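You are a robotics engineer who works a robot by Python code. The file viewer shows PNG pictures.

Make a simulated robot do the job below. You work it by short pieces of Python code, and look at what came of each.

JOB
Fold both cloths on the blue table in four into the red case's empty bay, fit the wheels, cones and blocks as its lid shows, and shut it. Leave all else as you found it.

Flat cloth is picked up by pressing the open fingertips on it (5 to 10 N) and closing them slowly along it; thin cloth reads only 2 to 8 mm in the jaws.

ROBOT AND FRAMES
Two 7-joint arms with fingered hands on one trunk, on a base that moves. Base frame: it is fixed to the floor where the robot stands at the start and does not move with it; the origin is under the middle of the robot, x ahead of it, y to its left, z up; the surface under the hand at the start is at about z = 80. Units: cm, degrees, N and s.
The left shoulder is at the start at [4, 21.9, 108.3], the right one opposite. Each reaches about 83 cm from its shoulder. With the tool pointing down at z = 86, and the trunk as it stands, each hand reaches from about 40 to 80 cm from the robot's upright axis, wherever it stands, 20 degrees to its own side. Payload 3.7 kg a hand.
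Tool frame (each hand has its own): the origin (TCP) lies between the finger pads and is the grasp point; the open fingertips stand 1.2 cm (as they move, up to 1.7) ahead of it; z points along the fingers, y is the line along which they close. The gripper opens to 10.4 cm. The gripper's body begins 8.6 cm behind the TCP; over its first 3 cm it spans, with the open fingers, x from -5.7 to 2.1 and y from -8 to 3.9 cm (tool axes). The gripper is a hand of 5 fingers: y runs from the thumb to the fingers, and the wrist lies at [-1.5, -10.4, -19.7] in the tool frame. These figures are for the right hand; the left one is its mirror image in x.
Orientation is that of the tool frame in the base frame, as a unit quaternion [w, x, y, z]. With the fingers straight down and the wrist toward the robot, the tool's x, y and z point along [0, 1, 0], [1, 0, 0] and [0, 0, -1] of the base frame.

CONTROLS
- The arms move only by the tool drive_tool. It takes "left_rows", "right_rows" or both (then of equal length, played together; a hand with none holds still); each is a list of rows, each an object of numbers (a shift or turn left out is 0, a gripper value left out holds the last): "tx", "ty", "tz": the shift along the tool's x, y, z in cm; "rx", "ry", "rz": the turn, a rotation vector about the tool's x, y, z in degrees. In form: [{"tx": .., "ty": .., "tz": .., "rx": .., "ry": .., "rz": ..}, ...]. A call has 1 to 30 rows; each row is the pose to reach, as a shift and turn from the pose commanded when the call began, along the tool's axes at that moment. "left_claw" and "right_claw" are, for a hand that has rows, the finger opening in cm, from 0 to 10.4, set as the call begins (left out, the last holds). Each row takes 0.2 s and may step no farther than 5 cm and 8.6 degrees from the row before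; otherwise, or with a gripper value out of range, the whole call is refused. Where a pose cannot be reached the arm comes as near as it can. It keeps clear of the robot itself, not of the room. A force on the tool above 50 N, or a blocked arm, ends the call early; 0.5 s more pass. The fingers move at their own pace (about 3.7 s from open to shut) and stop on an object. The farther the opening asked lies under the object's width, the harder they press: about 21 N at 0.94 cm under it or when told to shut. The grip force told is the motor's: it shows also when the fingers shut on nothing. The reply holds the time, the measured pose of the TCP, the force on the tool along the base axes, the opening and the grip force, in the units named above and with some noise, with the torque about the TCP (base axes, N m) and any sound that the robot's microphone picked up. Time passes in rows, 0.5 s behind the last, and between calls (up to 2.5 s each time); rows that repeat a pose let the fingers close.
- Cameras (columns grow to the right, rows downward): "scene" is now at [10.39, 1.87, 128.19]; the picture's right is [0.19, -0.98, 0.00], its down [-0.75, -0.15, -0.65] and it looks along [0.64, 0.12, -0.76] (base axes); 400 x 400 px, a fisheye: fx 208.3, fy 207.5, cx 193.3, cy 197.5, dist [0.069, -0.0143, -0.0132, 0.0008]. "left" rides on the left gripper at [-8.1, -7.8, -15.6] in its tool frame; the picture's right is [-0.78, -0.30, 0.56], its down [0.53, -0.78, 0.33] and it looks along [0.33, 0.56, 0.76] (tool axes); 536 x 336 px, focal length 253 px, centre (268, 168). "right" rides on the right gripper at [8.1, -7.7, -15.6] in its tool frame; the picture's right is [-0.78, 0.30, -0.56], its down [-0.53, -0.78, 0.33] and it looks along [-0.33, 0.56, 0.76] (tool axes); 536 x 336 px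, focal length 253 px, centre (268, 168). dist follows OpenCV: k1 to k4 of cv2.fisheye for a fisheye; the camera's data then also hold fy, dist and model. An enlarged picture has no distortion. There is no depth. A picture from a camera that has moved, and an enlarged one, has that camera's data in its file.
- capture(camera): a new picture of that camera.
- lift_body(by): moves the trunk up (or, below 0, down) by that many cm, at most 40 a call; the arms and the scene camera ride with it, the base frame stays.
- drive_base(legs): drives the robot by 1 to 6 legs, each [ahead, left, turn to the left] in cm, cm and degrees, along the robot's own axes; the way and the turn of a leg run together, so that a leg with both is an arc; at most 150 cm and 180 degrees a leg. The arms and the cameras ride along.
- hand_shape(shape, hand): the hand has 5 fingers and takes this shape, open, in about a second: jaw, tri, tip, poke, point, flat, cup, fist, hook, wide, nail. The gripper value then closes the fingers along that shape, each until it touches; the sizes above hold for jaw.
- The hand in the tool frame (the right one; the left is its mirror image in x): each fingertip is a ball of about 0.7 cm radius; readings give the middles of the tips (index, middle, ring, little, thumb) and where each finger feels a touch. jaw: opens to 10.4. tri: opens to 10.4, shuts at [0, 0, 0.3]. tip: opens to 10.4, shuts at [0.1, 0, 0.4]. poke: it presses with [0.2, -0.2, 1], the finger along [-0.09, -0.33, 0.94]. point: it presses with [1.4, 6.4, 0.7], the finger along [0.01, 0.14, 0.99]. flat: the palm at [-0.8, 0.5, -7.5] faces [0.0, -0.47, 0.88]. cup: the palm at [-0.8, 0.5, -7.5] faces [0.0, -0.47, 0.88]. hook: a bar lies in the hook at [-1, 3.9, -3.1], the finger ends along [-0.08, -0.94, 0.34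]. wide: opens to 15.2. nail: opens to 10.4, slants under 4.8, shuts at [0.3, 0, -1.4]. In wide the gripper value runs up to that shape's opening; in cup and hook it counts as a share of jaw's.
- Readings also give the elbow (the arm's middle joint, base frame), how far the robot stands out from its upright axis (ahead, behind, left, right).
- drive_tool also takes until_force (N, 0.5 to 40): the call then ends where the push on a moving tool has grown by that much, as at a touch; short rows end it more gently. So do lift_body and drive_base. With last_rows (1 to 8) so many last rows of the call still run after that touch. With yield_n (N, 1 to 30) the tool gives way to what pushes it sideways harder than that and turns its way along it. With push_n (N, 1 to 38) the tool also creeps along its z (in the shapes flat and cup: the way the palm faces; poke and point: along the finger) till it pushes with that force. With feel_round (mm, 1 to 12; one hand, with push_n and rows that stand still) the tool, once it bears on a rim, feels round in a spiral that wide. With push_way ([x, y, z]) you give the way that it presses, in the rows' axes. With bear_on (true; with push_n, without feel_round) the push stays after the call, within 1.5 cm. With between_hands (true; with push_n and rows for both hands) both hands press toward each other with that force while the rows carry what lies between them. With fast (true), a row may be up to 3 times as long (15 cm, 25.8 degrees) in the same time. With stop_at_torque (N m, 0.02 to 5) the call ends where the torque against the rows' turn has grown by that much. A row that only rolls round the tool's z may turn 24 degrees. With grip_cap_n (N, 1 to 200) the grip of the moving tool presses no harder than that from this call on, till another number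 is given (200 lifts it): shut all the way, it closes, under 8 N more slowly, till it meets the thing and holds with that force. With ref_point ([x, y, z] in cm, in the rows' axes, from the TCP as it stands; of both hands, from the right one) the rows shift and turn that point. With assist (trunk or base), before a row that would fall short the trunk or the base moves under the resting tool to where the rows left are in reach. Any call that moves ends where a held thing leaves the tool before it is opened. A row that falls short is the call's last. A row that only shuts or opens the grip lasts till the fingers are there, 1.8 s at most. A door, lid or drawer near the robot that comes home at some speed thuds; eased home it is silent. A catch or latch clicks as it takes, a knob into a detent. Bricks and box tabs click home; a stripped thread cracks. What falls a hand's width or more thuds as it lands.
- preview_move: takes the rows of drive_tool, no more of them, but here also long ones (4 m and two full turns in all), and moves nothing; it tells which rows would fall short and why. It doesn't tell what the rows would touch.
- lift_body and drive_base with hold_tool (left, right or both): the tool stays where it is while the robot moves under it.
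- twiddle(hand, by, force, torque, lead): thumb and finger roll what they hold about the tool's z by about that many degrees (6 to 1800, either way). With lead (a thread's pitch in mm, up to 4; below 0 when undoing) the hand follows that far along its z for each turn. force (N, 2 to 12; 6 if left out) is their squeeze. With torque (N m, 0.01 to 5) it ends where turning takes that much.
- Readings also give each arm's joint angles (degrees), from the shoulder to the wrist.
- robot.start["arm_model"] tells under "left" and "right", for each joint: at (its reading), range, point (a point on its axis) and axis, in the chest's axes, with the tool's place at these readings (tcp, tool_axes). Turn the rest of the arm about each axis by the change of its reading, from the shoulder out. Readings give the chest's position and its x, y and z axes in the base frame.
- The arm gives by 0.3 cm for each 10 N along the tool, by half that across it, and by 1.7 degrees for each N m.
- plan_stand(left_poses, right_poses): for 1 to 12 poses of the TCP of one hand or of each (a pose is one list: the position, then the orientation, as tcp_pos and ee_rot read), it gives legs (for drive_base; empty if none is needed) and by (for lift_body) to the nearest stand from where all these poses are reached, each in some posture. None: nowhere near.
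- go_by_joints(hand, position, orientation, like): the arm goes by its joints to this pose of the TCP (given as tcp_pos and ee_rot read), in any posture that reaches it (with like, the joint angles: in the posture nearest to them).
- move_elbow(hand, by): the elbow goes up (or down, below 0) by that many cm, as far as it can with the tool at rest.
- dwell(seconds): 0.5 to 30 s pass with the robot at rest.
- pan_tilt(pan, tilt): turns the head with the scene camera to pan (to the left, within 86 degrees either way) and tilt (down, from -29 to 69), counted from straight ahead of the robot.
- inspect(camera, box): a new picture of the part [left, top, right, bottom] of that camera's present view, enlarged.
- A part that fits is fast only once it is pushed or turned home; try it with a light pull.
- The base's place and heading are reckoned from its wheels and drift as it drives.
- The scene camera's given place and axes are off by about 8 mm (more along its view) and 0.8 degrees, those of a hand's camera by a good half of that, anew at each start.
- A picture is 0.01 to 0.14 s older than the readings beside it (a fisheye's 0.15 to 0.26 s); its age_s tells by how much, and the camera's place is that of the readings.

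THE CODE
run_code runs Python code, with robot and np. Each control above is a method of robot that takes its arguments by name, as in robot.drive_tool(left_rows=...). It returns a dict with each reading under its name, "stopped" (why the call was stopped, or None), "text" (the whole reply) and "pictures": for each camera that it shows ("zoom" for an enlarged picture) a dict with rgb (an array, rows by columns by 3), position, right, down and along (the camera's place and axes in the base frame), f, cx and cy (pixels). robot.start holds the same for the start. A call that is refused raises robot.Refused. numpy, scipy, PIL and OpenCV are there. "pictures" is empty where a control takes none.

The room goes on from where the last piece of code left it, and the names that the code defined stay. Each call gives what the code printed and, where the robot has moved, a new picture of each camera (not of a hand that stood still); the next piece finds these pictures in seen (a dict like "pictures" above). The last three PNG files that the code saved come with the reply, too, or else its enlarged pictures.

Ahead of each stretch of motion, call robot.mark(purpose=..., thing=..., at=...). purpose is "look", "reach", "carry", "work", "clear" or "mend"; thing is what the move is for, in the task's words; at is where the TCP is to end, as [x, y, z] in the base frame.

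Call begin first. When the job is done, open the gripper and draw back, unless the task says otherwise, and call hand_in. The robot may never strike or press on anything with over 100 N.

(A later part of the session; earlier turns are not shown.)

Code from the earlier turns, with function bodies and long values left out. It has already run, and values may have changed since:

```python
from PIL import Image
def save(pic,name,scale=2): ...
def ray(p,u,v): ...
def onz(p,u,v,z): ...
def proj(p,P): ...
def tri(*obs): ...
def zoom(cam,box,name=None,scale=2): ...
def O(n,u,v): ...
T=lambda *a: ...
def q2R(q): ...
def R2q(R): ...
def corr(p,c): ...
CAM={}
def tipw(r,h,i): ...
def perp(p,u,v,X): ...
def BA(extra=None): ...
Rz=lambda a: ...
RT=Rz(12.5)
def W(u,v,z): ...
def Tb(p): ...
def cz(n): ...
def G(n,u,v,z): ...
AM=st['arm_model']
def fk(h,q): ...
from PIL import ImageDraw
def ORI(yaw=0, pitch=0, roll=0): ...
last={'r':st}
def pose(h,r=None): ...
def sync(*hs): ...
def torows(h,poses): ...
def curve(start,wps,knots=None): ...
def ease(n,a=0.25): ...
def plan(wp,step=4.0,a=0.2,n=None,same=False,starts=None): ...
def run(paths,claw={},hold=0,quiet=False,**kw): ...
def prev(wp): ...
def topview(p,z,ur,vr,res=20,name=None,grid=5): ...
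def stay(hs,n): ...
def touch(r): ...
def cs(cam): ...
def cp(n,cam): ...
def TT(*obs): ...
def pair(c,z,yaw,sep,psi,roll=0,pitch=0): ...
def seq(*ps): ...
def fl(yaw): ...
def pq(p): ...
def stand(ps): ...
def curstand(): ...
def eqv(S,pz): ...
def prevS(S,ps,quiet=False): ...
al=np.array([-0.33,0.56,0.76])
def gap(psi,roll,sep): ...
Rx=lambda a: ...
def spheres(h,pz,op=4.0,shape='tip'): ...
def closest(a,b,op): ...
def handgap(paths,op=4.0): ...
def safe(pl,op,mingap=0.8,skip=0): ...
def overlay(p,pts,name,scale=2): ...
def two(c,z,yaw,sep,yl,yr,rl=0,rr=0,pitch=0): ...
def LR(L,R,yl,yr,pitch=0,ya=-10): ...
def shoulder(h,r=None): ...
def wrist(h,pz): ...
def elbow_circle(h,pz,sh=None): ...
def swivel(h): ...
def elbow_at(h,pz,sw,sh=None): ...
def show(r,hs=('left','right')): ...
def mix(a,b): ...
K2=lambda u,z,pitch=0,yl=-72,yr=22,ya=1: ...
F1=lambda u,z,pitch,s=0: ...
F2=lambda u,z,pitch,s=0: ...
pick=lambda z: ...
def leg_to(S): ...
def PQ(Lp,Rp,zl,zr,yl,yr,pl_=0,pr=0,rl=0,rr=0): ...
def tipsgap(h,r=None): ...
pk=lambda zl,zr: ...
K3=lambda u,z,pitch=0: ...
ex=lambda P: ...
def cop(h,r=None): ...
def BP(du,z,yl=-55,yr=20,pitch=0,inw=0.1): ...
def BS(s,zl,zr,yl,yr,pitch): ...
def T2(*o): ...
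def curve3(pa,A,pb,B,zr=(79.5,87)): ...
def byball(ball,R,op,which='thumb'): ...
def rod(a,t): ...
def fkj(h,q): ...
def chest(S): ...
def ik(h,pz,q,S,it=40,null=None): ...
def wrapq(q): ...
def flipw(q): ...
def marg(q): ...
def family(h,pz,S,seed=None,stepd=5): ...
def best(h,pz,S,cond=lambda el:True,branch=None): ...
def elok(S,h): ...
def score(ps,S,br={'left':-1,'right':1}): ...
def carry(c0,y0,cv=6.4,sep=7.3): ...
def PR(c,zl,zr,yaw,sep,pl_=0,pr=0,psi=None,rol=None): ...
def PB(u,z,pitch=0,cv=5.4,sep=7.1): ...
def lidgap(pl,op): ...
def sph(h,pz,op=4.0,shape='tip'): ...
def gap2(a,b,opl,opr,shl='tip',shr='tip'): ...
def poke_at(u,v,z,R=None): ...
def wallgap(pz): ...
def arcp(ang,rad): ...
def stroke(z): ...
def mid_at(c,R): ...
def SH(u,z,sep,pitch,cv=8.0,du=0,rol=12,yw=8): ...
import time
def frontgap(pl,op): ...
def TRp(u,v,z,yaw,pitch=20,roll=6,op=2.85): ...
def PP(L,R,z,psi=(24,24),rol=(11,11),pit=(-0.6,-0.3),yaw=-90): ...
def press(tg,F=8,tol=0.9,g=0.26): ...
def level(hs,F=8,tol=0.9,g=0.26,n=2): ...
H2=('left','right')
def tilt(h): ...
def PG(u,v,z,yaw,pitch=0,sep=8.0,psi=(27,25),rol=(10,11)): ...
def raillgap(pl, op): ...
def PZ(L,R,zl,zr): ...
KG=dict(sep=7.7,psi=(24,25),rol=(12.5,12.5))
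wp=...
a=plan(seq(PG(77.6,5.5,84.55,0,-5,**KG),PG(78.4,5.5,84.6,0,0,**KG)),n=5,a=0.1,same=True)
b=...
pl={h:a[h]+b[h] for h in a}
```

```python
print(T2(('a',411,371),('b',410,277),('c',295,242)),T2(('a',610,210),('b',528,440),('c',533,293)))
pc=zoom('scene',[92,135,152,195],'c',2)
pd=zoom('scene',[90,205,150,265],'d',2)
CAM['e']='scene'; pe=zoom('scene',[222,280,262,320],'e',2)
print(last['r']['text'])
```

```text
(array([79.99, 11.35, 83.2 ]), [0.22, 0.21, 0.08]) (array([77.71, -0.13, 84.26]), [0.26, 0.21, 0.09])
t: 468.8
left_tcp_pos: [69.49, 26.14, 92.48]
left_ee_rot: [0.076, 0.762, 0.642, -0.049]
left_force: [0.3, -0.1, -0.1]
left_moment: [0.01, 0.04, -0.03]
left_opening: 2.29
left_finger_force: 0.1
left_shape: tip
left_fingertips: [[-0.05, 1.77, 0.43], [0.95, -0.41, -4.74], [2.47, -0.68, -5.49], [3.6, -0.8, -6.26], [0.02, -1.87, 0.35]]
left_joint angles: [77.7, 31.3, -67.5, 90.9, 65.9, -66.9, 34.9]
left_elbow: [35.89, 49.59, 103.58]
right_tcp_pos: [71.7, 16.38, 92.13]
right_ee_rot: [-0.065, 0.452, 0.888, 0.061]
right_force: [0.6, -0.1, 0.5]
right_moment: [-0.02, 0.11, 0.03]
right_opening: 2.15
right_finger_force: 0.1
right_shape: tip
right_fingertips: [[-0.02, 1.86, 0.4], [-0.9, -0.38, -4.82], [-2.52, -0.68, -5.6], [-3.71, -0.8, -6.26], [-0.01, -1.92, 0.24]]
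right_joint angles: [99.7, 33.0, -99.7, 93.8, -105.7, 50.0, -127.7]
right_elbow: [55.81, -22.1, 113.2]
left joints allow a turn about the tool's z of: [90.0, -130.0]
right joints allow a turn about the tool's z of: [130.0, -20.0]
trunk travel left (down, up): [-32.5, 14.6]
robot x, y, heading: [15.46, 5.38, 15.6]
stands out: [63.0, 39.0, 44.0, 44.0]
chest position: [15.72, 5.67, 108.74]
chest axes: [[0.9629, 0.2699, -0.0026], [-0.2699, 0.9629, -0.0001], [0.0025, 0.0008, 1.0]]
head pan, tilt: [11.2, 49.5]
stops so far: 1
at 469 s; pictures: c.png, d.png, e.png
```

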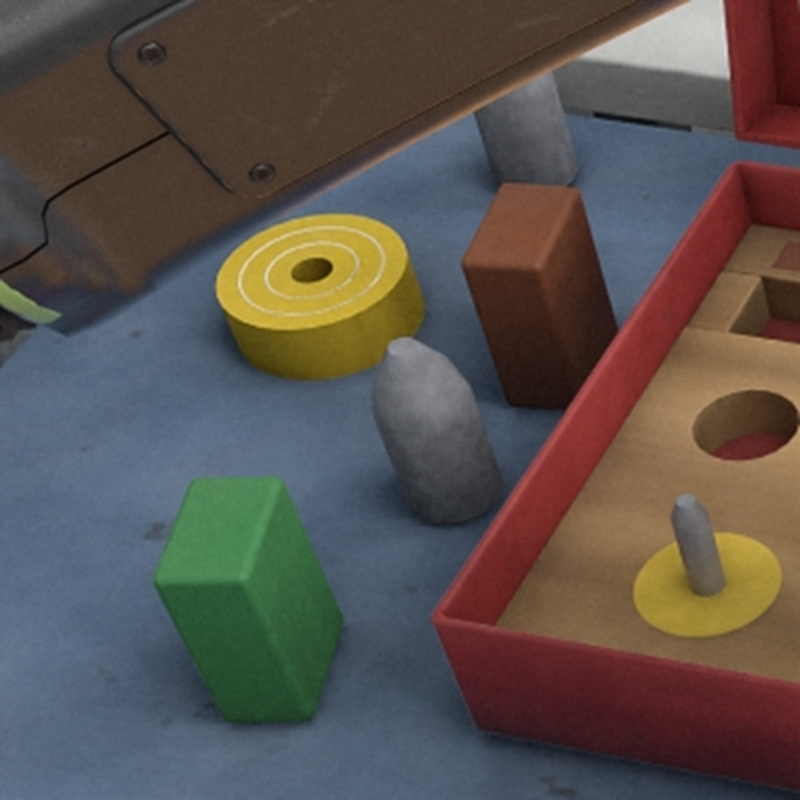

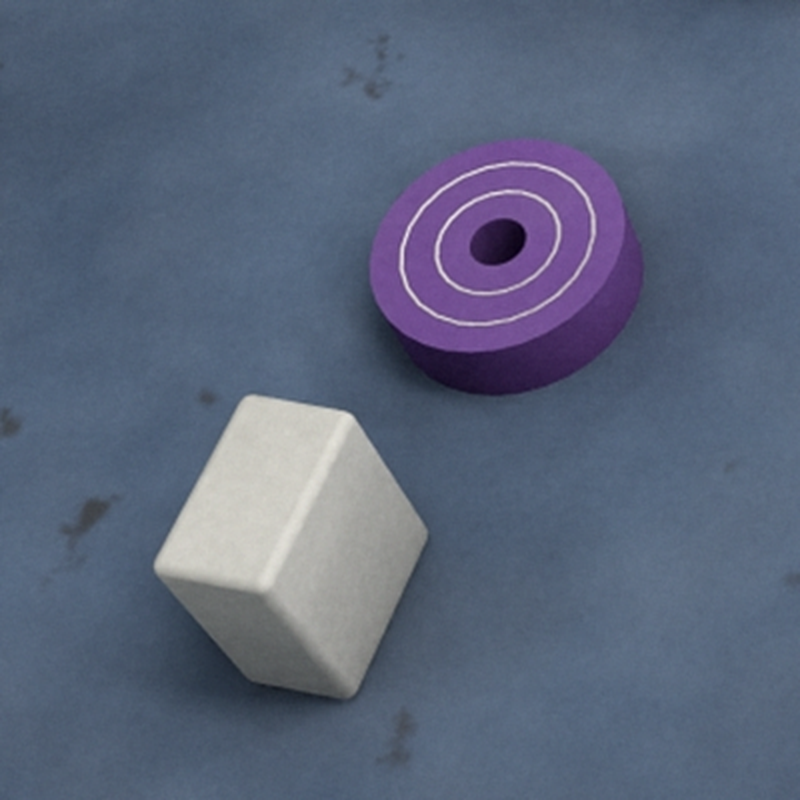

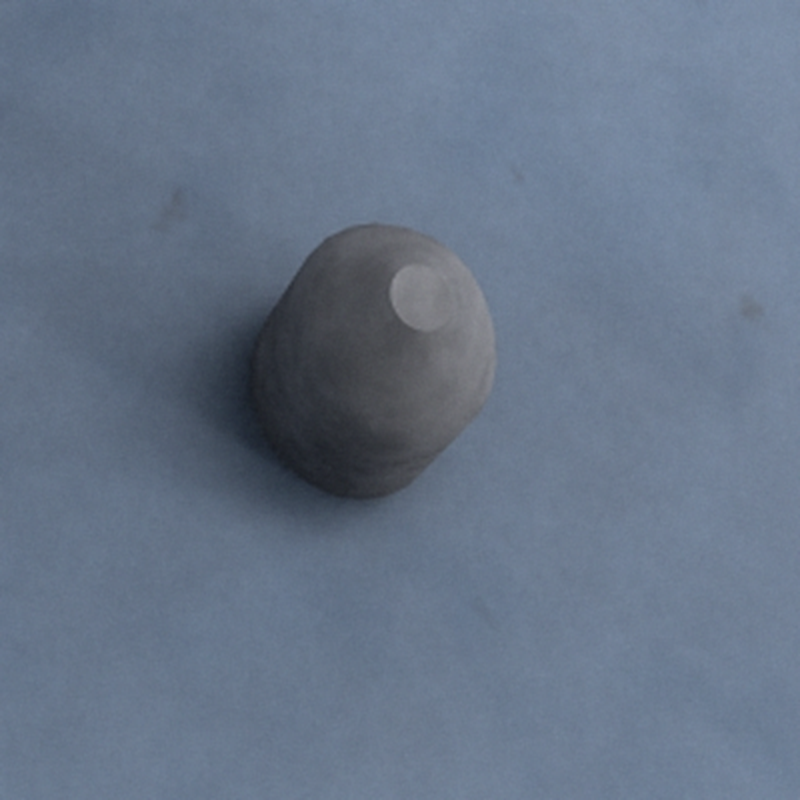

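```python
def rect(n,pts,z):
    P_=np.array([G(n,*p,z) for p in pts])[:,:2]; c=P_.mean(0); e1=(P_[1]-P_[0]+P_[2]-P_[3])/2; e2=(P_[3]-P_[0]+P_[2]-P_[1])/2
    return c.round(2),np.linalg.norm(e1).round(2),np.degrees(np.arctan2(e1[1],e1[0])).round(1),np.linalg.norm(e2).round(2),np.degrees(np.arctan2(e2[1],e2[0])).round(1)
print('green',rect('c',[(156,582),(190,477),(282,477),(246,583)],85.3))
print('brown',rect('c',[(463,266),(501,184),(577,186),(543,268)],85.3))
print('white',rect('d',[(154,574),(245,393),(353,412),(266,592)],85.3))
print('purple',G('d',498,242,82.0),'yellow',G('c',312,270,82.0),'cone1',G('c',400,346,85.5),'cone0',G('e',421,297,85.5),'ypeg',G('c',685,499,85.25),G('c',707,586,82.26))
print('cone2 base',G('c',535,178,80.15))
print(AM['left']['range'])
```

```text
green (array([63.9 , 42.23]), np.float64(3.95), np.float64(17.1), np.float64(2.38), np.float64(-76.8))
brown (array([77.57, 40.22]), np.float64(3.92), np.float64(10.2), np.float64(2.32), np.float64(-78.8))
white (array([42.33, 29.7 ]), np.float64(3.94), np.float64(4.2), np.float64(2.34), np.float64(-85.9))
purple [50.48 29.43 82.  ] yellow [77.86 48.33 82.  ] cone1 [71.51 40.93 85.5 ] cone0 [38.4  -3.39 85.5 ] ypeg [67.86 30.92 85.25] [67.65 30.82 82.26]
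cone2 base [86.14 45.22 80.15]
[[-66.0, 170.0], [-23.0, 147.0], [-147.0, 147.0], [2.0, 144.0], [-164.0, 164.0], [-115.0, 115.0], [-172.0, 172.0]]
at 469 s; pictures: none, as the robot has not moved
```

```python
_sp0=spheres
def sph3(h,pz,op):
    k=op/2+0.72; s=1 if h=='right' else -1
    L=[(np.array([8.1,-7.7,-15.6])-1.3*al,2.1),([4,-9,-18],1.3),([0.6,k,0.35],0.75),([0.8,k+0.3,-1.7],0.95),([1.3,1.6+0.45*k,-4.7],1.0),([1.2,1.5,-8.6],1.4),
       ([0,-k,0.3],0.85),([0.1,-k-1.1,-1.6],1.1),([0.3,-2.6-0.55*k,-4.6],1.2),([0.6,-4.2-0.15*k,-7.5],1.7),([-4.4,0.5,-9.3],1.4),([-1.6,1.8,-9.3],1.6),([-3.8,-3.5,-11.5],2.0),([0,-4.5,-12],2.2),([-1.5,-7,-15.3],3.5),([-1.5,-10.4,-19.7],4.5),
       ([-1.1,k,0.4],0.75),([-1.0,k+0.4,-1.9],0.95),([-0.9,2+0.45*k,-4.7],1.0),([-2.5,-0.8,-5.1],0.8),([-2.7,1.8,-4.6],1.0),([-3.6,-1,-5.7],0.8),([-4.4,1.0,-5.5],1.0),([0.05,-k-0.55,-0.65],0.95),([1.0,k*0.72+0.95,-3.2],0.95),([0.2,-0.78*k-1.85,-3.1],1.1)]
    C=np.array([np.array(c,float)*[s,1,1] for c,_ in L]); return pz[0]+C@pz[1].T,np.array([r for _,r in L])
PARTS={'purple':['w',50.48,29.43,80.15,0],'yellow':['w',77.9,48.3,80.15,0],'cone0':['c',38.35,-3.38,80.15,0],'cone1':['c',71.45,40.9,80.15,0],'cone2':['c',86.4,45.4,80.15,0],
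       'white':['b',42.3,29.65,80.15,3.5],'green':['b',63.9,42.22,80.15,15.2],'brown':['b',77.55,40.2,80.15,10.6]}
def dbox(T_,lo,hi): return np.linalg.norm(np.maximum(np.maximum(np.array(lo)-T_,T_-np.array(hi)),0),axis=1)
def dcyl(T_,u,v,r_,z0,z1): return np.hypot(np.maximum(np.hypot(T_[:,0]-u,T_[:,1]-v)-r_,0),np.maximum(np.maximum(z0-T_[:,2],T_[:,2]-z1),0))
LIDA=104.6
def dists(T_,skip=(),parts=None):
    parts=PARTS if parts is None else parts
    D={'front':dbox(T_,(63.0,-3.3,80),(63.4,35.9,84.35)),'back':dbox(T_,(82.8,-3.3,80),(83.2,35.9,84.35)),'rwall':dbox(T_,(63,-3.3,80),(83.2,-2.9,84.35)),'lwall':dbox(T_,(63,35.5,80),(83.2,35.9,84.35)),
       'div':dbox(T_,(63,15.6,80),(83.2,16.3,84.15)),'tray':dbox(T_,(63,16,80),(83.2,35.9,82.26)),'room':59.5-T_[:,1],'table':T_[:,2]-80.15,'pile':dbox(T_,(65,-2,80),(81,14.5,84.0)),
       'ypeg':dcyl(T_,67.7,30.8,0.5,82,85.25),'ppeg':dcyl(T_,67.65,21.3,0.5,82,85.25)}
    a=np.radians(LIDA); e=np.array([-np.cos(a),0,np.sin(a)]); n=np.array([np.sin(a),0,np.cos(a)]); Q=T_-[83.05,0,84.6]; L_=np.c_[Q@e,Q[:,1],Q@n]
    D['lid']=np.minimum.reduce([dbox(L_,(0,-3.3,1.6),(20.7,35.9,2.3)),dbox(L_,(0,35.5,0),(20.7,35.9,2.3)),dbox(L_,(0,-3.3,0),(20.7,-2.9,2.3)),dbox(L_,(20.3,-3.3,0),(20.7,35.9,2.3)),dbox(L_,(0,-3.3,0),(0.4,35.9,2.3)),dbox(L_,(20.7,8,0),(24.5,26,2))])
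    for nme,(k,u,v,z,an) in parts.items():
        if k=='w': D[nme]=dcyl(T_,u,v,2.87,z,z+1.9)
        elif k=='c': D[nme]=np.minimum.reduce([dcyl(T_,u,v,1.37,z,z+3.6),dcyl(T_,u,v,0.95,z,z+4.6),dcyl(T_,u,v,0.45,z,z+5.35)])
        else: D[nme]=dbox((T_-[u,v,z])@Rz(an),(-1.95,-1.17,0),(1.95,1.17,5.15))
    return {k:v for k,v in D.items() if k not in skip}
def clear(h,poses,op,skip=(),parts=None,shape='tri',top=1):
    if isinstance(poses,tuple): poses=[poses]
    o={}
    for pz in poses:
        C_,rr=sph3(h,pz,op) if shape=='tri' else spheres(h,pz,op,shape)
        for k,d in dists(C_@RT,skip,parts).items():
            i=int((d-rr).argmin()); x=round(float((d-rr)[i]),2)
            if k not in o or x<o[k][0]: o[k]=(x,k,i)
    s=sorted(o.values()); return s[0] if top==1 else s[:top]
def GP(u,v,z,yaw,pitch=0,roll=0,h='left',x=0.12):
    R=ORI(yaw,pitch,roll); return (W(u,v,z)-R@np.array([x if h=='left' else -x,0,0.33]),R)
S=curstand(); t0=time.time()
def sc(h,pz,S): return score({h:pz},S)[0]
for nme,z,op,opts in [('purple',81.3,7.2,[(y,0,0) for y in (-90,-60,-30,0,30,60)]),('yellow',81.3,7.2,[(y,0,0) for y in (-60,-30,0,30,45)]),('cone0',82.7,4.2,[(y,0,0) for y in (-150,-130,-110,-90)]),
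     ('cone1',82.7,4.2,[(y,p,0) for y in (-90,-60,-45,-30,0,30,45) for p in (0,)]),('cone2',82.7,4.2,[(y,p,0) for y in (0,20,40) for p in (0,12,20)]),
     ('white',84.2,3.8,[(-86.5,p,r_) for p in (0,-12) for r_ in (-15,0,20)]),('green',84.2,3.8,[(-74.8,0,r_) for r_ in (0,10,20)]),('brown',84.2,3.8,[(-79.4,0,r_) for r_ in (0,10,20,28)])]:
    print(nme,[(o,sc('left',GP(*PARTS[nme][1:3],z,*o),S),clear('left',GP(*PARTS[nme][1:3],z,*o),op,(nme,'table'))[:2]) for o in opts])
print(time.time()-t0)
```

```text
purple [((-90, 0, 0), 29, (4.56, 'white')), ((-60, 0, 0), 20, (3.22, 'white')), ((-30, 0, 0), 9, (0.71, 'white')), ((0, 0, 0), 1, (-0.32, 'white')), ((30, 0, 0), 1, (1.5, 'white')), ((60, 0, 0), 7, (2.62, 'white'))]
yellow [((-60, 0, 0), -99, (-3.0, 'room')), ((-30, 0, 0), -99, (0.3, 'room')), ((0, 0, 0), 55, (2.04, 'cone2')), ((30, 0, 0), 59, (2.4, 'cone1')), ((45, 0, 0), 52, (1.93, 'cone1'))]
cone0 [((-150, 0, 0), 33, (19.19, 'front')), ((-130, 0, 0), 25, (20.07, 'front')), ((-110, 0, 0), 17, (20.44, 'front')), ((-90, 0, 0), 9, (19.82, 'front'))]
cone1 [((-90, 0, 0), -99, (0.92, 'lwall')), ((-60, 0, 0), 46, (0.93, 'lwall')), ((-45, 0, 0), 55, (0.42, 'brown')), ((-30, 0, 0), 63, (-0.05, 'brown')), ((0, 0, 0), 55, (0.07, 'brown')), ((30, 0, 0), 49, (0.1, 'brown')), ((45, 0, 0), 41, (0.89, 'brown'))]
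cone2 [((0, 0, 0), -99, (2.56, 'yellow')), ((0, 12, 0), 40, (1.87, 'yellow')), ((0, 20, 0), 49, (1.48, 'yellow')), ((20, 0, 0), -99, (2.98, 'brown')), ((20, 12, 0), 48, (2.05, 'brown')), ((20, 20, 0), 57, (1.34, 'brown')), ((40, 0, 0), -99, (0.47, 'lid')), ((40, 12, 0), 44, (2.54, 'brown')), ((40, 20, 0), 52, (1.91, 'brown'))]
white [((-86.5, 0, -15), 17, (4.2, 'purple')), ((-86.5, 0, 0), 14, (4.25, 'purple')), ((-86.5, 0, 20), 3, (4.43, 'purple')), ((-86.5, -12, -15), 12, (4.0, 'purple')), ((-86.5, -12, 0), 9, (4.03, 'purple')), ((-86.5, -12, 20), -3, (4.2, 'purple'))]
green [((-74.8, 0, 0), 37, (2.38, 'room')), ((-74.8, 0, 10), 34, (2.64, 'front')), ((-74.8, 0, 20), 38, (2.46, 'front'))]
brown [((-79.4, 0, 0), -99, (0.84, 'lwall')), ((-79.4, 0, 10), -99, (0.84, 'lwall')), ((-79.4, 0, 20), 45, (0.85, 'lwall')), ((-79.4, 0, 28), 53, (0.69, 'lwall'))]
1.8155443668365479
at 469 s; pictures: none, as the robot has not moved
```

```python
def fam(h,pz,S,br=-1):
    f=[x for x in family(h,pz,S) if np.sign(x[1][5])==br]
    c,Rc=chest(S); sh=c+Rc@np.array(AM[h]['point'][1]); cc,rad,dn,out,d=elbow_circle(h,pz,sh)
    o=[]
    for m,q,el in f:
        e=W(*el)-cc; o.append((np.degrees(np.arctan2(e@out,e@dn)),m,el,q))
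    o.sort(key=lambda x:x[0]); return o
def famprint(h,pz,S,sws=(20,35,50,65,80,95),br=-1):
    o=fam(h,pz,S,br)
    if not o: return None
    res=[]
    for s in sws:
        c=[x for x in o if abs(x[0]-s)<5]
        if c: x=max(c,key=lambda x:x[1]); res.append((s,round(x[1]),tuple(int(round(a)) for a in x[2])))
    return res
print(swivel('left'))
for S in [curstand(),np.array([16.3,-4,3,108.7]),np.array([16.3,-4,10,108.7]),np.array([16.3,1.9,3,120])]:
    print(S)
    for nme,z,o in [('purple',81.3,(-60,0,0)),('purple',81.3,(-90,0,0)),('purple',81.3,(30,0,0)),('white',84.2,(-86.5,0,0)),('white',84.2,(3.5,0,0)),('green',84.2,(-74.8,0,10)),('brown',84.2,(-79.4,0,24))]:
        print('  ',nme,o,famprint('left',GP(*PARTS[nme][1:3],z,*o),S))
```

```text
71.54408013229441
[ 16.26   1.91   3.1  108.74]
   purple (-60, 0, 0) [(20, 3, (25, 38, 81)), (35, 16, (23, 44, 85)), (50, 20, (21, 49, 90)), (65, 20, (21, 52, 93)), (80, 20, (22, 55, 102)), (95, 20, (23, 55, 108))]
   purple (-90, 0, 0) [(20, -5, (29, 40, 83)), (35, 3, (27, 44, 85)), (50, 17, (26, 48, 90)), (65, 29, (26, 51, 95)), (80, 32, (26, 54, 102)), (95, 32, (27, 54, 108))]
   purple (30, 0, 0) [(20, -2, (24, 33, 79)), (35, -1, (24, 41, 82)), (50, 1, (26, 47, 88)), (65, 1, (28, 51, 94)), (80, 1, (30, 53, 101)), (95, 1, (32, 53, 106))]
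   white (-86.5, 0, 0) [(20, -12, (24, 40, 82)), (35, 3, (21, 45, 86)), (50, 13, (19, 49, 89)), (65, 14, (18, 53, 95)), (80, 14, (18, 54, 100)), (95, 14, (18, 55, 106))]
   white (3.5, 0, 0) [(20, -15, (17, 36, 79)), (35, -15, (16, 40, 82)), (50, -15, (14, 48, 89)), (65, -15, (14, 51, 93)), (80, -15, (15, 53, 98)), (95, -15, (16, 55, 106))]
   green (-74.8, 0, 10) [(20, 5, (35, 43, 90)), (35, 15, (33, 47, 92)), (50, 25, (31, 50, 95)), (65, 36, (30, 52, 100)), (80, 46, (30, 53, 104)), (95, 43, (30, 54, 107))]
   brown (-79.4, 0, 24) [(20, 26, (42, 41, 95)), (35, 31, (41, 43, 96)), (50, 37, (40, 45, 98)), (65, 46, (40, 47, 101)), (80, 50, (40, 47, 103)), (95, 37, (40, 48, 106))]
[ 16.3  -4.    3.  108.7]
   purple (-60, 0, 0) [(20, -1, (25, 34, 82)), (35, 13, (22, 39, 85)), (50, 27, (20, 44, 90)), (65, 27, (19, 47, 96)), (80, 27, (19, 48, 98)), (95, 27, (20, 50, 108))]
   purple (-90, 0, 0) [(20, -10, (29, 36, 84)), (35, -1, (27, 39, 86)), (50, 12, (25, 43, 90)), (65, 24, (24, 46, 96)), (80, 38, (24, 49, 102)), (95, 39, (25, 49, 108))]
   purple (30, 0, 0) [(20, 3, (22, 31, 80)), (35, 3, (21, 37, 83)), (50, 3, (20, 42, 88)), (65, 3, (21, 46, 94)), (80, 3, (23, 49, 101)), (95, 3, (25, 49, 108))]
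   white (-86.5, 0, 0) [(20, -18, (24, 35, 82)), (35, -3, (20, 40, 86)), (50, 11, (17, 44, 91)), (65, 22, (15, 47, 97)), (80, 22, (15, 48, 101)), (95, 5, (15, 49, 106))]
   white (3.5, 0, 0) [(20, -9, (15, 31, 80)), (35, -9, (11, 36, 84)), (50, -9, (9, 40, 88)), (65, -9, (8, 43, 94)), (80, -9, (7, 46, 99)), (95, -14, (8, 48, 106))]
   green (-74.8, 0, 10) [(20, 4, (36, 39, 92)), (35, 13, (33, 42, 94)), (50, 21, (32, 44, 97)), (65, 31, (30, 46, 101)), (80, 40, (30, 47, 105)), (95, 39, (30, 48, 107))]
   brown (-79.4, 0, 24) [(20, 25, (43, 36, 99)), (35, 30, (42, 38, 100)), (50, 33, (42, 39, 101)), (65, 35, (41, 40, 102)), (80, 35, (41, 41, 104)), (95, 32, (41, 41, 106))]
[ 16.3  -4.   10.  108.7]
   purple (-60, 0, 0) [(20, 5, (24, 36, 83)), (35, 13, (22, 39, 85)), (50, 27, (20, 43, 90)), (65, 32, (19, 47, 97)), (80, 32, (19, 49, 102)), (95, 32, (20, 50, 108))]
   purple (-90, 0, 0) [(20, -10, (28, 35, 85)), (35, 2, (26, 40, 87)), (50, 14, (24, 43, 91)), (65, 27, (24, 47, 97)), (80, 38, (24, 48, 102)), (95, 44, (24, 49, 106))]
   purple (30, 0, 0) [(20, 4, (21, 30, 80)), (35, 8, (20, 38, 84)), (50, 8, (20, 42, 89)), (65, 8, (21, 46, 95)), (80, 8, (22, 48, 101)), (95, 8, (24, 49, 107))]
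   white (-86.5, 0, 0) [(20, -15, (23, 36, 83)), (35, -1, (19, 41, 87)), (50, 14, (17, 45, 92)), (65, 23, (16, 47, 96)), (80, 26, (15, 49, 104)), (95, 26, (16, 50, 109))]
   white (3.5, 0, 0) [(20, -5, (15, 31, 80)), (35, -5, (12, 37, 84)), (50, -5, (9, 42, 89)), (65, -5, (8, 46, 96)), (80, -5, (8, 48, 100)), (95, -5, (9, 49, 106))]
   green (-74.8, 0, 10) [(20, 7, (35, 39, 94)), (35, 15, (33, 42, 95)), (50, 22, (32, 44, 98)), (65, 31, (31, 45, 101)), (80, 39, (30, 46, 105)), (95, 39, (30, 47, 106))]
   brown (-79.4, 0, 24) None
[ 16.3   1.9   3.  120. ]
   purple (-60, 0, 0) [(20, 18, (19, 35, 91)), (35, 26, (18, 39, 92)), (50, 30, (18, 45, 96)), (65, 30, (19, 49, 101)), (80, 30, (21, 53, 107)), (95, 30, (24, 54, 113))]
   purple (-90, 0, 0) [(20, 1, (25, 35, 91)), (35, 13, (24, 41, 94)), (50, 25, (23, 46, 97)), (65, 37, (24, 49, 102)), (80, 41, (26, 52, 108)), (95, 41, (28, 53, 113))]
   purple (30, 0, 0) [(20, 12, (15, 32, 90)), (35, 12, (17, 41, 93)), (50, 12, (20, 45, 97)), (65, 12, (24, 49, 102)), (80, 12, (28, 51, 107)), (95, 12, (32, 52, 111))]
   white (-86.5, 0, 0) [(20, -5, (18, 34, 90)), (35, 8, (16, 40, 93)), (50, 22, (15, 46, 97)), (65, 22, (16, 50, 103)), (80, 22, (17, 53, 109)), (95, 22, (20, 55, 115))]
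   white (3.5, 0, 0) [(20, -3, (5, 30, 92)), (35, -3, (5, 35, 94)), (50, -3, (5, 39, 96)), (65, -3, (8, 47, 102)), (80, -3, (12, 52, 107)), (95, -3, (18, 55, 113))]
   green (-74.8, 0, 10) [(20, 16, (33, 41, 97)), (35, 25, (31, 45, 100)), (50, 35, (30, 48, 103)), (65, 40, (30, 49, 105)), (80, 52, (30, 52, 110)), (95, 46, (31, 52, 112))]
   brown (-79.4, 0, 24) [(20, 37, (41, 39, 103)), (35, 40, (41, 41, 104)), (50, 40, (41, 42, 105)), (65, 40, (40, 44, 108)), (80, 40, (41, 45, 109)), (95, 36, (41, 45, 111))]
at 469 s; pictures: none, as the robot has not moved
```

```python
HOME={'purple':['w',67.65,21.3,82.26,0],'yellow':['w',67.7,30.8,82.26,0],'cone0':['c',74.0,19.72,80.7,0],'cone1':['c',74.0,25.97,80.7,0],'cone2':['c',74.0,32.25,80.7,0],
      'white':['b',79.1,19.65,80.7,90],'green':['b',79.1,25.9,80.7,90],'brown':['b',79.1,32.2,80.7,90]}
def sub(*n): return {k:HOME[k] for k in n}
for nme in ('purple','yellow'):
    print(nme,[(y,clear('left',GP(*HOME[nme][1:3],83.55,y),6.6,(nme,'ypeg','ppeg'),sub('purple','yellow'))) for y in (-90,-75,-60,-45,45,55,65,75)])
for nme in ('cone0','cone1','cone2'):
    print(nme,[(y,clear('left',GP(*HOME[nme][1:3],83.6,y),3.5,(nme,'tray'),HOME)[:2]) for y in (-90,-60,-45,-30,0,30,45)])
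    print(' no blocks',[(y,clear('left',GP(*HOME[nme][1:3],83.6,y),3.5,(nme,'tray'),sub('purple','yellow','cone0','cone1','cone2'))[:2]) for y in (-90,-60,-45,-30,0,30,45)])
    print(' no wheels',[(y,clear('left',GP(*HOME[nme][1:3],83.6,y),3.5,(nme,'tray'),sub('white','green','brown','cone0','cone1','cone2'))[:2]) for y in (-90,-60,-45,-30,0,30,45)])
for nme in ('white','green','brown'):
    print(nme,[((p,r_),clear('left',GP(*HOME[nme][1:3],85.1,0,p,r_),3.0,(nme,),HOME,top=2)) for p,r_ in ((0,0),(-8,0),(0,20),(-8,20))])
```

```text
purple [(-90, (0.23, 'div', 2)), (-75, (0.18, 'div', 2)), (-60, (0.41, 'div', 2)), (-45, (-0.03, 'front', 23)), (45, (0.2, 'front', 23)), (55, (0.27, 'div', 23)), (65, (-0.08, 'div', 23)), (75, (-0.29, 'div', 23))]
yellow [(-90, (-0.73, 'lwall', 23)), (-75, (-0.57, 'lwall', 23)), (-60, (-0.1, 'lwall', 23)), (-45, (0.02, 'front', 23)), (45, (0.25, 'front', 23)), (55, (0.09, 'lwall', 16)), (65, (-0.11, 'lwall', 16)), (75, (-0.19, 'lwall', 16))]
cone0 [(-90, (0.2, 'div')), (-60, (0.17, 'div')), (-45, (0.33, 'white')), (-30, (-0.06, 'purple')), (0, (0.04, 'purple')), (30, (0.12, 'white')), (45, (0.29, 'div'))]
 no blocks [(-90, (0.2, 'div')), (-60, (0.17, 'div')), (-45, (0.37, 'purple')), (-30, (-0.06, 'purple')), (0, (0.04, 'purple')), (30, (0.86, 'div')), (45, (0.29, 'div'))]
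 no wheels [(-90, (0.2, 'div')), (-60, (0.17, 'div')), (-45, (0.33, 'white')), (-30, (0.05, 'white')), (0, (0.11, 'white')), (30, (0.12, 'white')), (45, (0.29, 'div'))]
cone1 [(-90, (0.68, 'cone2')), (-60, (0.78, 'green')), (-45, (0.33, 'green')), (-30, (0.05, 'green')), (0, (0.11, 'green')), (30, (0.12, 'green')), (45, (0.37, 'green'))]
 no blocks [(-90, (0.68, 'cone2')), (-60, (1.19, 'yellow')), (-45, (0.94, 'yellow')), (-30, (1.01, 'yellow')), (0, (1.64, 'purple')), (30, (0.89, 'purple')), (45, (0.99, 'purple'))]
 no wheels [(-90, (0.68, 'cone2')), (-60, (0.78, 'green')), (-45, (0.33, 'green')), (-30, (0.05, 'green')), (0, (0.11, 'green')), (30, (0.12, 'green')), (45, (0.37, 'green'))]
cone2 [(-90, (-0.62, 'lwall')), (-60, (-0.19, 'lwall')), (-45, (0.31, 'lwall')), (-30, (0.05, 'brown')), (0, (-0.18, 'yellow')), (30, (0.05, 'yellow')), (45, (0.06, 'lwall'))]
 no blocks [(-90, (-0.62, 'lwall')), (-60, (-0.19, 'lwall')), (-45, (0.31, 'lwall')), (-30, (0.8, 'yellow')), (0, (-0.18, 'yellow')), (30, (0.05, 'yellow')), (45, (0.06, 'lwall'))]
 no wheels [(-90, (-0.62, 'lwall')), (-60, (-0.19, 'lwall')), (-45, (0.31, 'lwall')), (-30, (0.05, 'brown')), (0, (0.11, 'brown')), (30, (0.12, 'brown')), (45, (0.06, 'lwall'))]
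white [((0, 0), [(0.57, 'cone0', 7), (0.88, 'back', 16)]), ((-8, 0), [(0.81, 'back', 16), (0.99, 'cone0', 23)]), ((0, 20), [(0.64, 'cone0', 23), (0.81, 'back', 2)]), ((-8, 20), [(0.8, 'back', 2), (0.94, 'lid', 3)])]
green [((0, 0), [(0.57, 'cone1', 7), (0.88, 'back', 16)]), ((-8, 0), [(0.81, 'back', 16), (0.99, 'cone1', 23)]), ((0, 20), [(0.64, 'cone1', 23), (0.81, 'back', 2)]), ((-8, 20), [(0.8, 'back', 2), (0.94, 'lid', 3)])]
brown [((0, 0), [(0.57, 'cone2', 7), (0.88, 'back', 16)]), ((-8, 0), [(0.81, 'back', 16), (0.99, 'cone2', 23)]), ((0, 20), [(0.64, 'cone2', 23), (0.81, 'back', 2)]), ((-8, 20), [(0.8, 'back', 2), (0.94, 'lid', 3)])]
at 469 s; pictures: none, as the robot has not moved
```

```python
JOBS={'purple':((81.45,-70),(83.55,-60),0,0),'yellow':((81.45,20),(83.55,45),0,0),'cone0':((83.05,-140),(83.6,-45),0,0),'cone1':((83.05,-55),(83.6,0),0,0),'cone2':((83.05,15),(83.6,-30),0,0),
      'white':((84.55,-86.5),(85.1,0),-3,0),'green':((84.55,-74.8),(85.1,0),-3,10),'brown':((84.55,-79.4),(85.1,0),-3,22)}
def jposes():
    o={}
    for n,((z0,y0),(z1,y1),p,r_) in JOBS.items():
        o[n+'_p']=GP(*PARTS[n][1:3],z0,y0,p,r_); o[n+'_h']=GP(*HOME[n][1:3],z1,y1,p,r_)
    return o
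def ev(pz,S):
    c,Rc=chest(S); sh=c+Rc@np.array(AM['left']['point'][1]); d=np.linalg.norm(wrist('left',pz)-sh)
    if d>59.5: return (-99,0)
    o=[x for x in fam('left',pz,S) if 55<x[0]<88]
    if not o: return (-98,0)
    return (round(max(x[1] for x in o)),round(max(x[2][1] for x in o)))
JP=jposes(); print(list(JP))
for S in [(18,-2.5,0),(18,-2,-8),(18,-1,-15),(19.5,-2,-3),(16.3,-1,-15),(16.3,-2,-22)]:
    for z in (108.7,114):
        e=[ev(p,np.array(list(S)+[z])) for p in JP.values()]
        print(S,z,[x[0] for x in e],max(x[1] for x in e))
```

```text
['purple_p', 'purple_h', 'yellow_p', 'yellow_h', 'cone0_p', 'cone0_h', 'cone1_p', 'cone1_h', 'cone2_p', 'cone2_h', 'white_p', 'white_h', 'green_p', 'green_h', 'brown_p', 'brown_h']
(18, -2.5, 0) 108.7 [24, 48, 63, 23, 17, 56, 46, 45, -99, 60, 14, 50, 44, 46, 47, 42] 50
(18, -2.5, 0) 114 [28, 50, 60, 27, 20, 59, 48, 48, -99, 63, 16, 53, 47, 49, 49, 48] 50
(18, -2, -8) 108.7 [20, 40, 61, 22, 12, 48, 47, 38, 47, 53, 10, 49, 43, 44, 48, 41] 50
(18, -2, -8) 114 [23, 43, 67, 25, 15, 51, 50, 40, 43, 55, 12, 52, -19, 48, 51, 44] 50
(18, -1, -15) 108.7 [16, 35, 61, 20, 8, 42, 46, 32, 58, 47, 6, 45, 30, 43, 50, 38] 50
(18, -1, -15) 114 [19, 37, 65, 24, 11, 45, 50, 35, 54, 49, 9, 46, 32, 46, 52, 43] 50
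(19.5, -2, -3) 108.7 [19, 41, 62, 21, 13, 49, 47, 38, 46, 53, 9, 47, 44, 45, 48, 39] 51
(19.5, -2, -3) 114 [23, 43, 67, 24, 16, 52, 50, 41, 42, 56, 12, 53, 48, 48, 52, 44] 50
(16.3, -1, -15) 108.7 [18, 39, 62, 21, 11, 46, 48, 36, 51, 51, 8, 47, 33, 43, 49, 40] 50
(16.3, -1, -15) 114 [22, 41, 66, 25, 14, 49, 50, 39, 47, 53, 11, 51, 35, 47, 51, 44] 50
(16.3, -2, -22) 108.7 [18, 35, 50, 21, 4, 42, 37, 32, 55, 47, 9, 43, 25, 43, 46, 40] 48
(16.3, -2, -22) 114 [22, 38, 56, 24, 7, 44, 41, 35, 52, 49, 12, 45, 29, 46, 49, 44] 48
at 469 s; pictures: none, as the robot has not moved
```

```python
S3=np.array([18,-2,-8,108.7])
tg=GP(59,19.5,91,-52)
pl=plan({'left':[GP(67,14.5,92.6,-35,1,-7),tg]},step=2.6)
print(len(pl['left']),famprint('left',tg,curstand()),famprint('left',tg,S3))
if safe(pl,2.2):
    robot.mark(purpose='reach',thing='purple wheel',at=W(50.5,29.4,81.8).round(1).tolist())
    r=run(pl,claw={'left':7.5})
    r=robot.hand_shape(shape='tri',hand='left'); last['r']=r; print(r['left_fingertips'],r['left_opening'])
    print(leg_to(S3))
    r=robot.drive_base(legs=[leg_to(S3)],hold_tool='left'); last['r']=r; show(r); print(curstand()); sync()
pa=zoom('left',[0,0,536,336],'a',2); pc=zoom('scene',[40,90,240,290],'c',2)
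```

```text
9 [(20, 4, (38, 37, 87)), (35, 12, (38, 40, 89)), (50, 26, (37, 46, 95)), (65, 26, (36, 50, 101)), (80, 26, (35, 51, 107)), (95, 26, (35, 51, 112))] [(20, -1, (40, 35, 86)), (35, 13, (38, 41, 90)), (65, 16, (35, 48, 99)), (80, 16, (33, 50, 108)), (95, 16, (33, 50, 110))]
gap min 3.15
every row is in reach
t 471.1 stopped None []
  left T [58.87 19.48 91.31] F [ 0.13 -0.34  0.  ] open 7.48 grip 0.0 q [72.2, 57.1, -63.5, 118.4, 84.7, -67.6, 3.3] elb [ 35.75  50.86 103.91]
[[-0.76, 5.82, 0.35], [0.96, 5.54, 0.48], [2.47, -0.68, -5.49], [3.6, -0.8, -6.26], [0.02, -5.93, 0.11]] 9.45
[1.5, -4.0, -11.1]
t 474.8 stopped None []
  left T [58.94 19.63 91.3 ] F [ 0.35 -0.28  0.1 ] open 9.51 grip 0.1 q [64.9, 85.1, -58.8, 127.8, 93.7, -59.0, -2.4] elb [ 33.36  49.76 107.9 ]
  right T [ 73.58 -14.31  92.15] F [ 0.3  -0.48  0.7 ] open 2.15 grip 0.1 q [99.6, 32.8, -99.7, 93.5, -105.5, 49.9, -128.0] elb [ 43.66 -43.27 113.11]
[ 17.64  -2.11  -7.9  108.76]
at 477 s; pictures: scene, right, left, a.png, c.png
```

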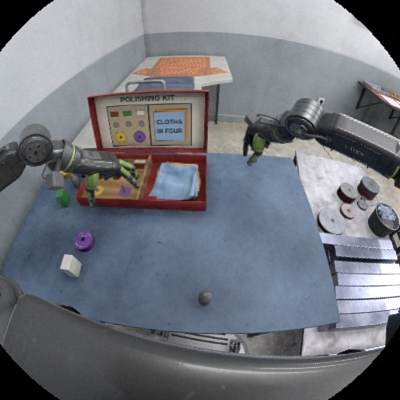

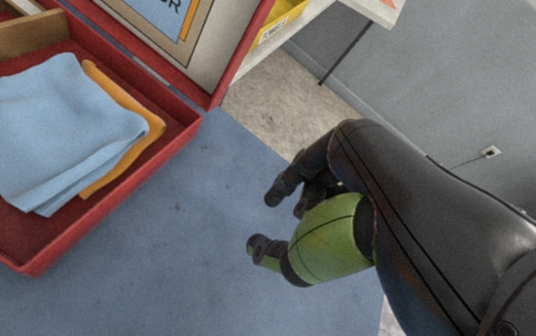

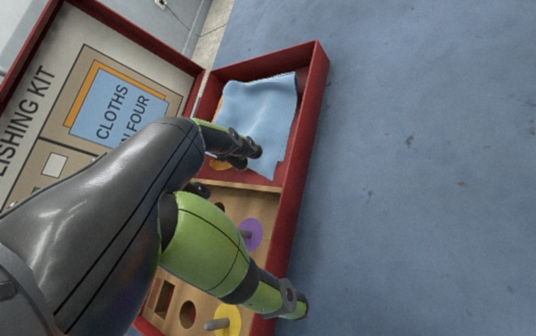

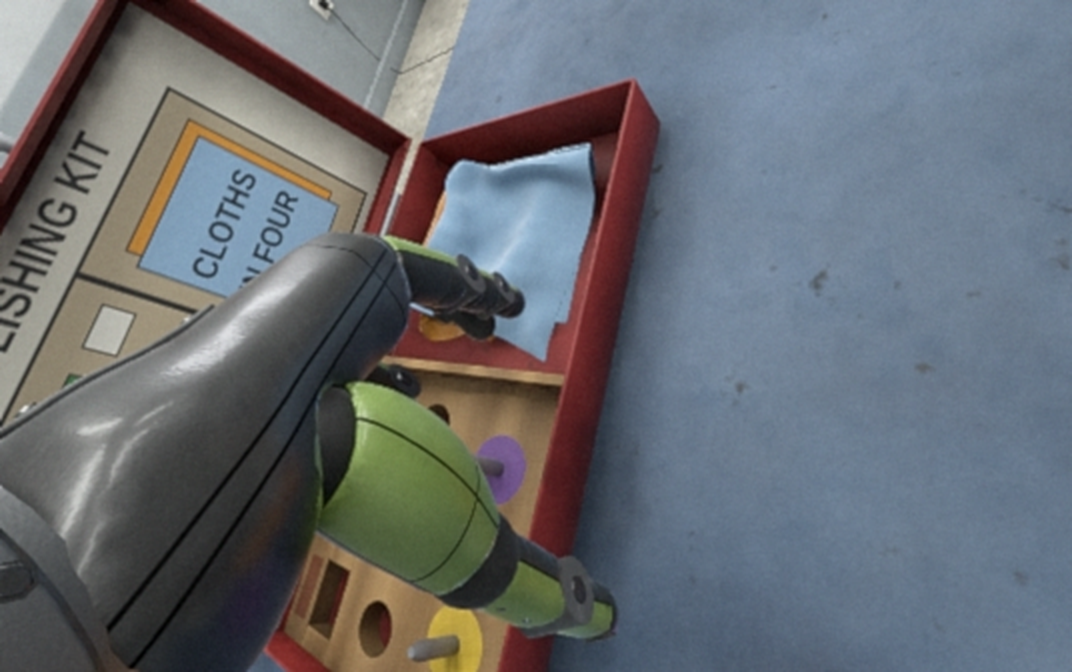

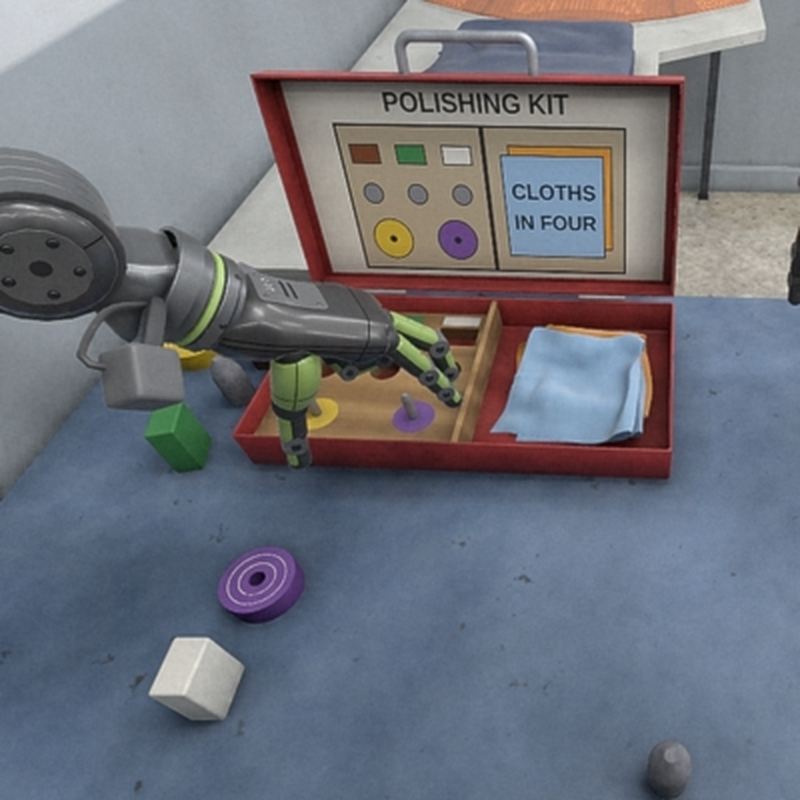

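```python
def look(cam,P,half,name,marks=()):
    c=proj(cs(cam),W(*P)); Wd,Hh=(400,400) if cam=='scene' else (536,336); hw=half*(1 if cam=='scene' else 536/336)
    x0=int(np.clip(c[0]-hw,0,Wd-2*hw)); y0=int(np.clip(c[1]-half,0,Hh-2*half))
    CAM[name]=cam; zoom(cam,[x0,y0,x0+2*hw,y0+2*half],name,2)
    if len(marks): draw(name,marks)
def circ(u,v,z,r_,n=48): a=np.linspace(0,2*np.pi,n+1); return np.c_[u+r_*np.cos(a),v+r_*np.sin(a),np.full(n+1,z)]
def boxr(u,v,z,a,b,an): return np.array([np.array([u,v,z])+Rz(an)@np.array([x*a/2,y*b/2,0]) for x,y in ((1,1),(1,-1),(-1,-1),(-1,1),(1,1))])
def draw(name,lines,col=(0,255,255)):
    p=cz(name); im=Image.fromarray(p['rgb']); im=im.resize((im.width*2,im.height*2),Image.LANCZOS); d=ImageDraw.Draw(im)
    for L in lines: d.line([tuple(proj(p,W(*X))*2) for X in L],fill=col,width=1)
    im.save(name+'.png')
def model(P):
    k,u,v,z,an=P
    if k=='w': return [circ(u,v,z+1.87,2.86),circ(u,v,z+1.87,0.6),circ(u,v,z,2.86)]
    if k=='c': return [circ(u,v,z,1.35),circ(u,v,z+3.6,1.35),circ(u,v,z+5.35,0.4)]
    return [boxr(u,v,z+5.15,3.9,2.32,an),boxr(u,v,z,3.9,2.32,an)]
def peg(u,v): return [circ(u,v,82.26,0.48),circ(u,v,85.25,0.22),circ(u,v,82.26,2.0)]
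look('scene',(46.5,29.5,82),30,'c',model(PARTS['purple'])+model(PARTS['white']))
look('scene',(68,24,83),30,'d',peg(67.65,21.3)+peg(67.7,30.8))
look('left',(68,26,83),65,'a',peg(67.65,21.3)+peg(67.7,30.8)+[circ(74,32.25,82.26,1.52),boxr(79.1,32.2,82.26,2.7,4.25,0)])
```

```text
at 482 s; pictures: c.png, d.png, a.png
```

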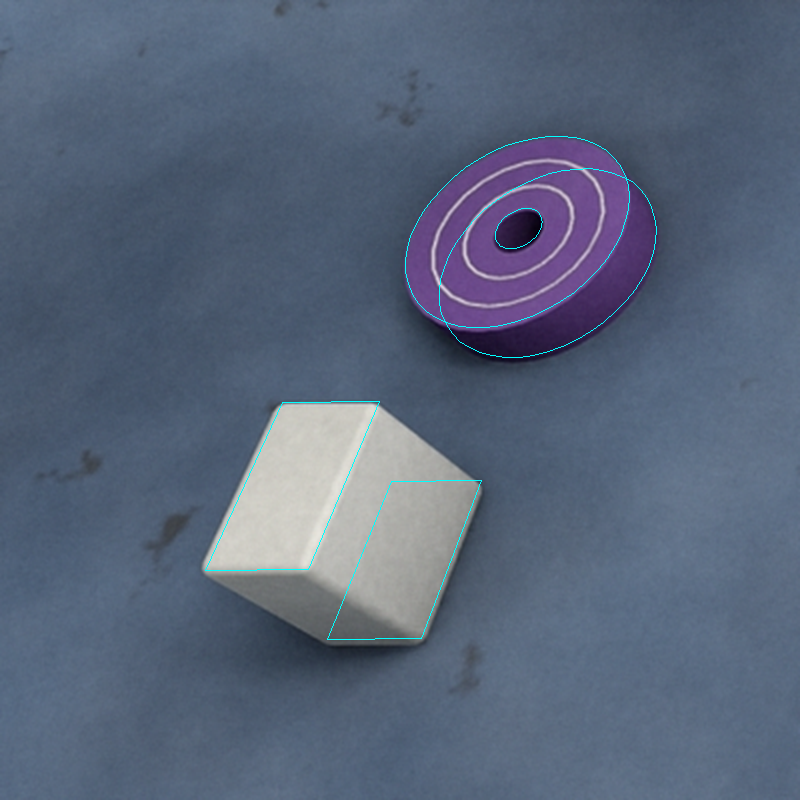

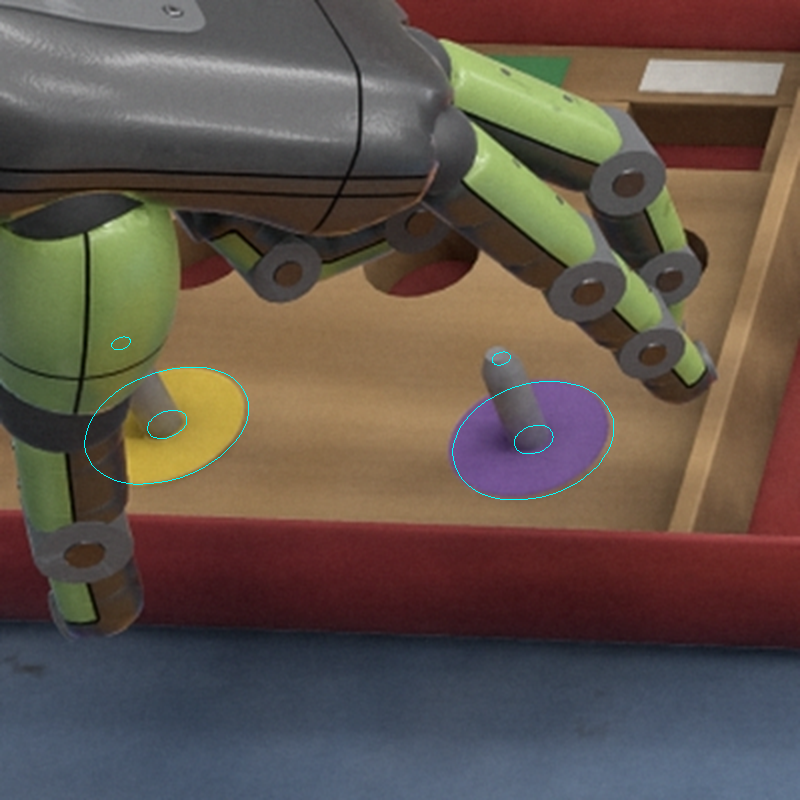

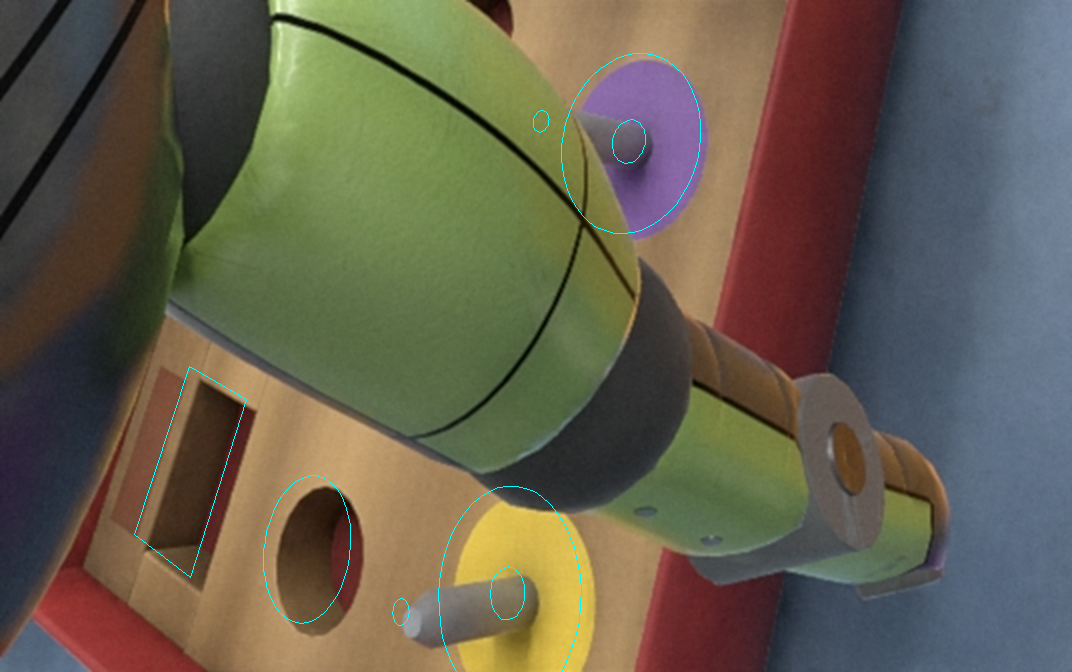

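```python
def go(wps,op=None,step=3.0,chk=True,skip=(),mn=0.25,opchk=None,a=0.2,**kw):
    pl=plan({'left':wps},step=step,a=a)
    o=opchk if opchk is not None else (op if op is not None else max(last['r']['left_opening'],2))
    c=clear('left',pl['left'],o,skip,top=2); sw=swivel('left')
    el=max(elbow_at('left',p,s)[1] for p in pl['left'] for s in (sw,min(sw+12,90)))
    print('rows',len(pl['left']),'clear',c,'elbow',round(el,1))
    ok=(safe(pl,o) if chk else True) and c[0][0]>mn and el<52.6
    if not ok: print('NOT RUN'); return None
    return run(pl,claw={} if op is None else {'left':op},**kw)
u,v=PARTS['purple'][1:3]
r=go([GP(53,26.5,89,-64),GP(u,v,85.0,-70)],op=7.4,opchk=8.5)
print(r['left_fingertips'])
```

```text
rows 7 clear [(2.8, 'purple', 6), (4.03, 'table', 16)] elbow 51.0
gap min 27.69
every row is in reach
t 486.6 stopped None []
  left T [50.31 29.31 85.33] F [ 0.01 -0.41  0.  ] open 7.34 grip 0.1 q [59.6, 108.4, -74.4, 126.3, 122.2, -49.7, -59.3] elb [ 22.17  50.6  113.39]
[[-0.83, 4.24, 0.43], [0.89, 4.37, 0.35], [2.47, -0.68, -5.49], [3.6, -0.8, -6.26], [0.07, -4.52, 0.3]]
at 487 s; pictures: scene, left
```

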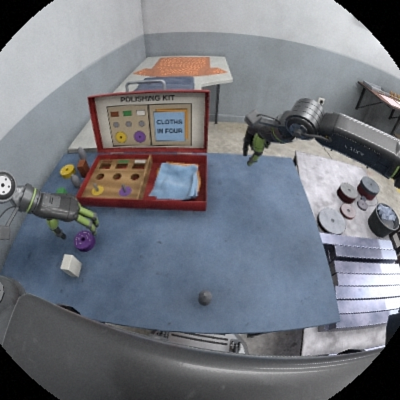

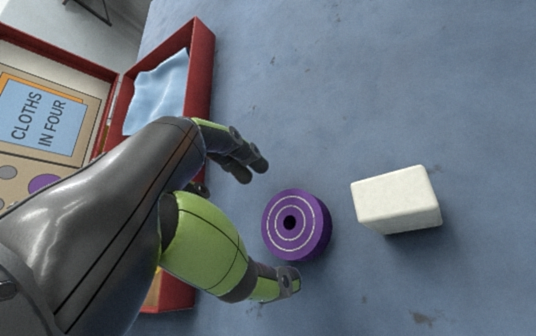

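```python
def ballsO(name,r_=0.7):
    p=cz(name); out=[]
    for i in (0,1,4):
        c=tipw(last['r'],'left',i); d=c-p['position']; d/=np.linalg.norm(d); e1=np.cross(d,[0,0,1.]); e1/=np.linalg.norm(e1); e2=np.cross(d,e1)
        out.append(np.array([Tb(c+r_*(np.cos(t)*e1+np.sin(t)*e2)) for t in np.linspace(0,2*np.pi,30)]))
    return out
look('left',(u,v,83),70,'a'); draw('a',model(PARTS['purple'])+ballsO('a'))
```

```text
at 487 s; pictures: a.png
```

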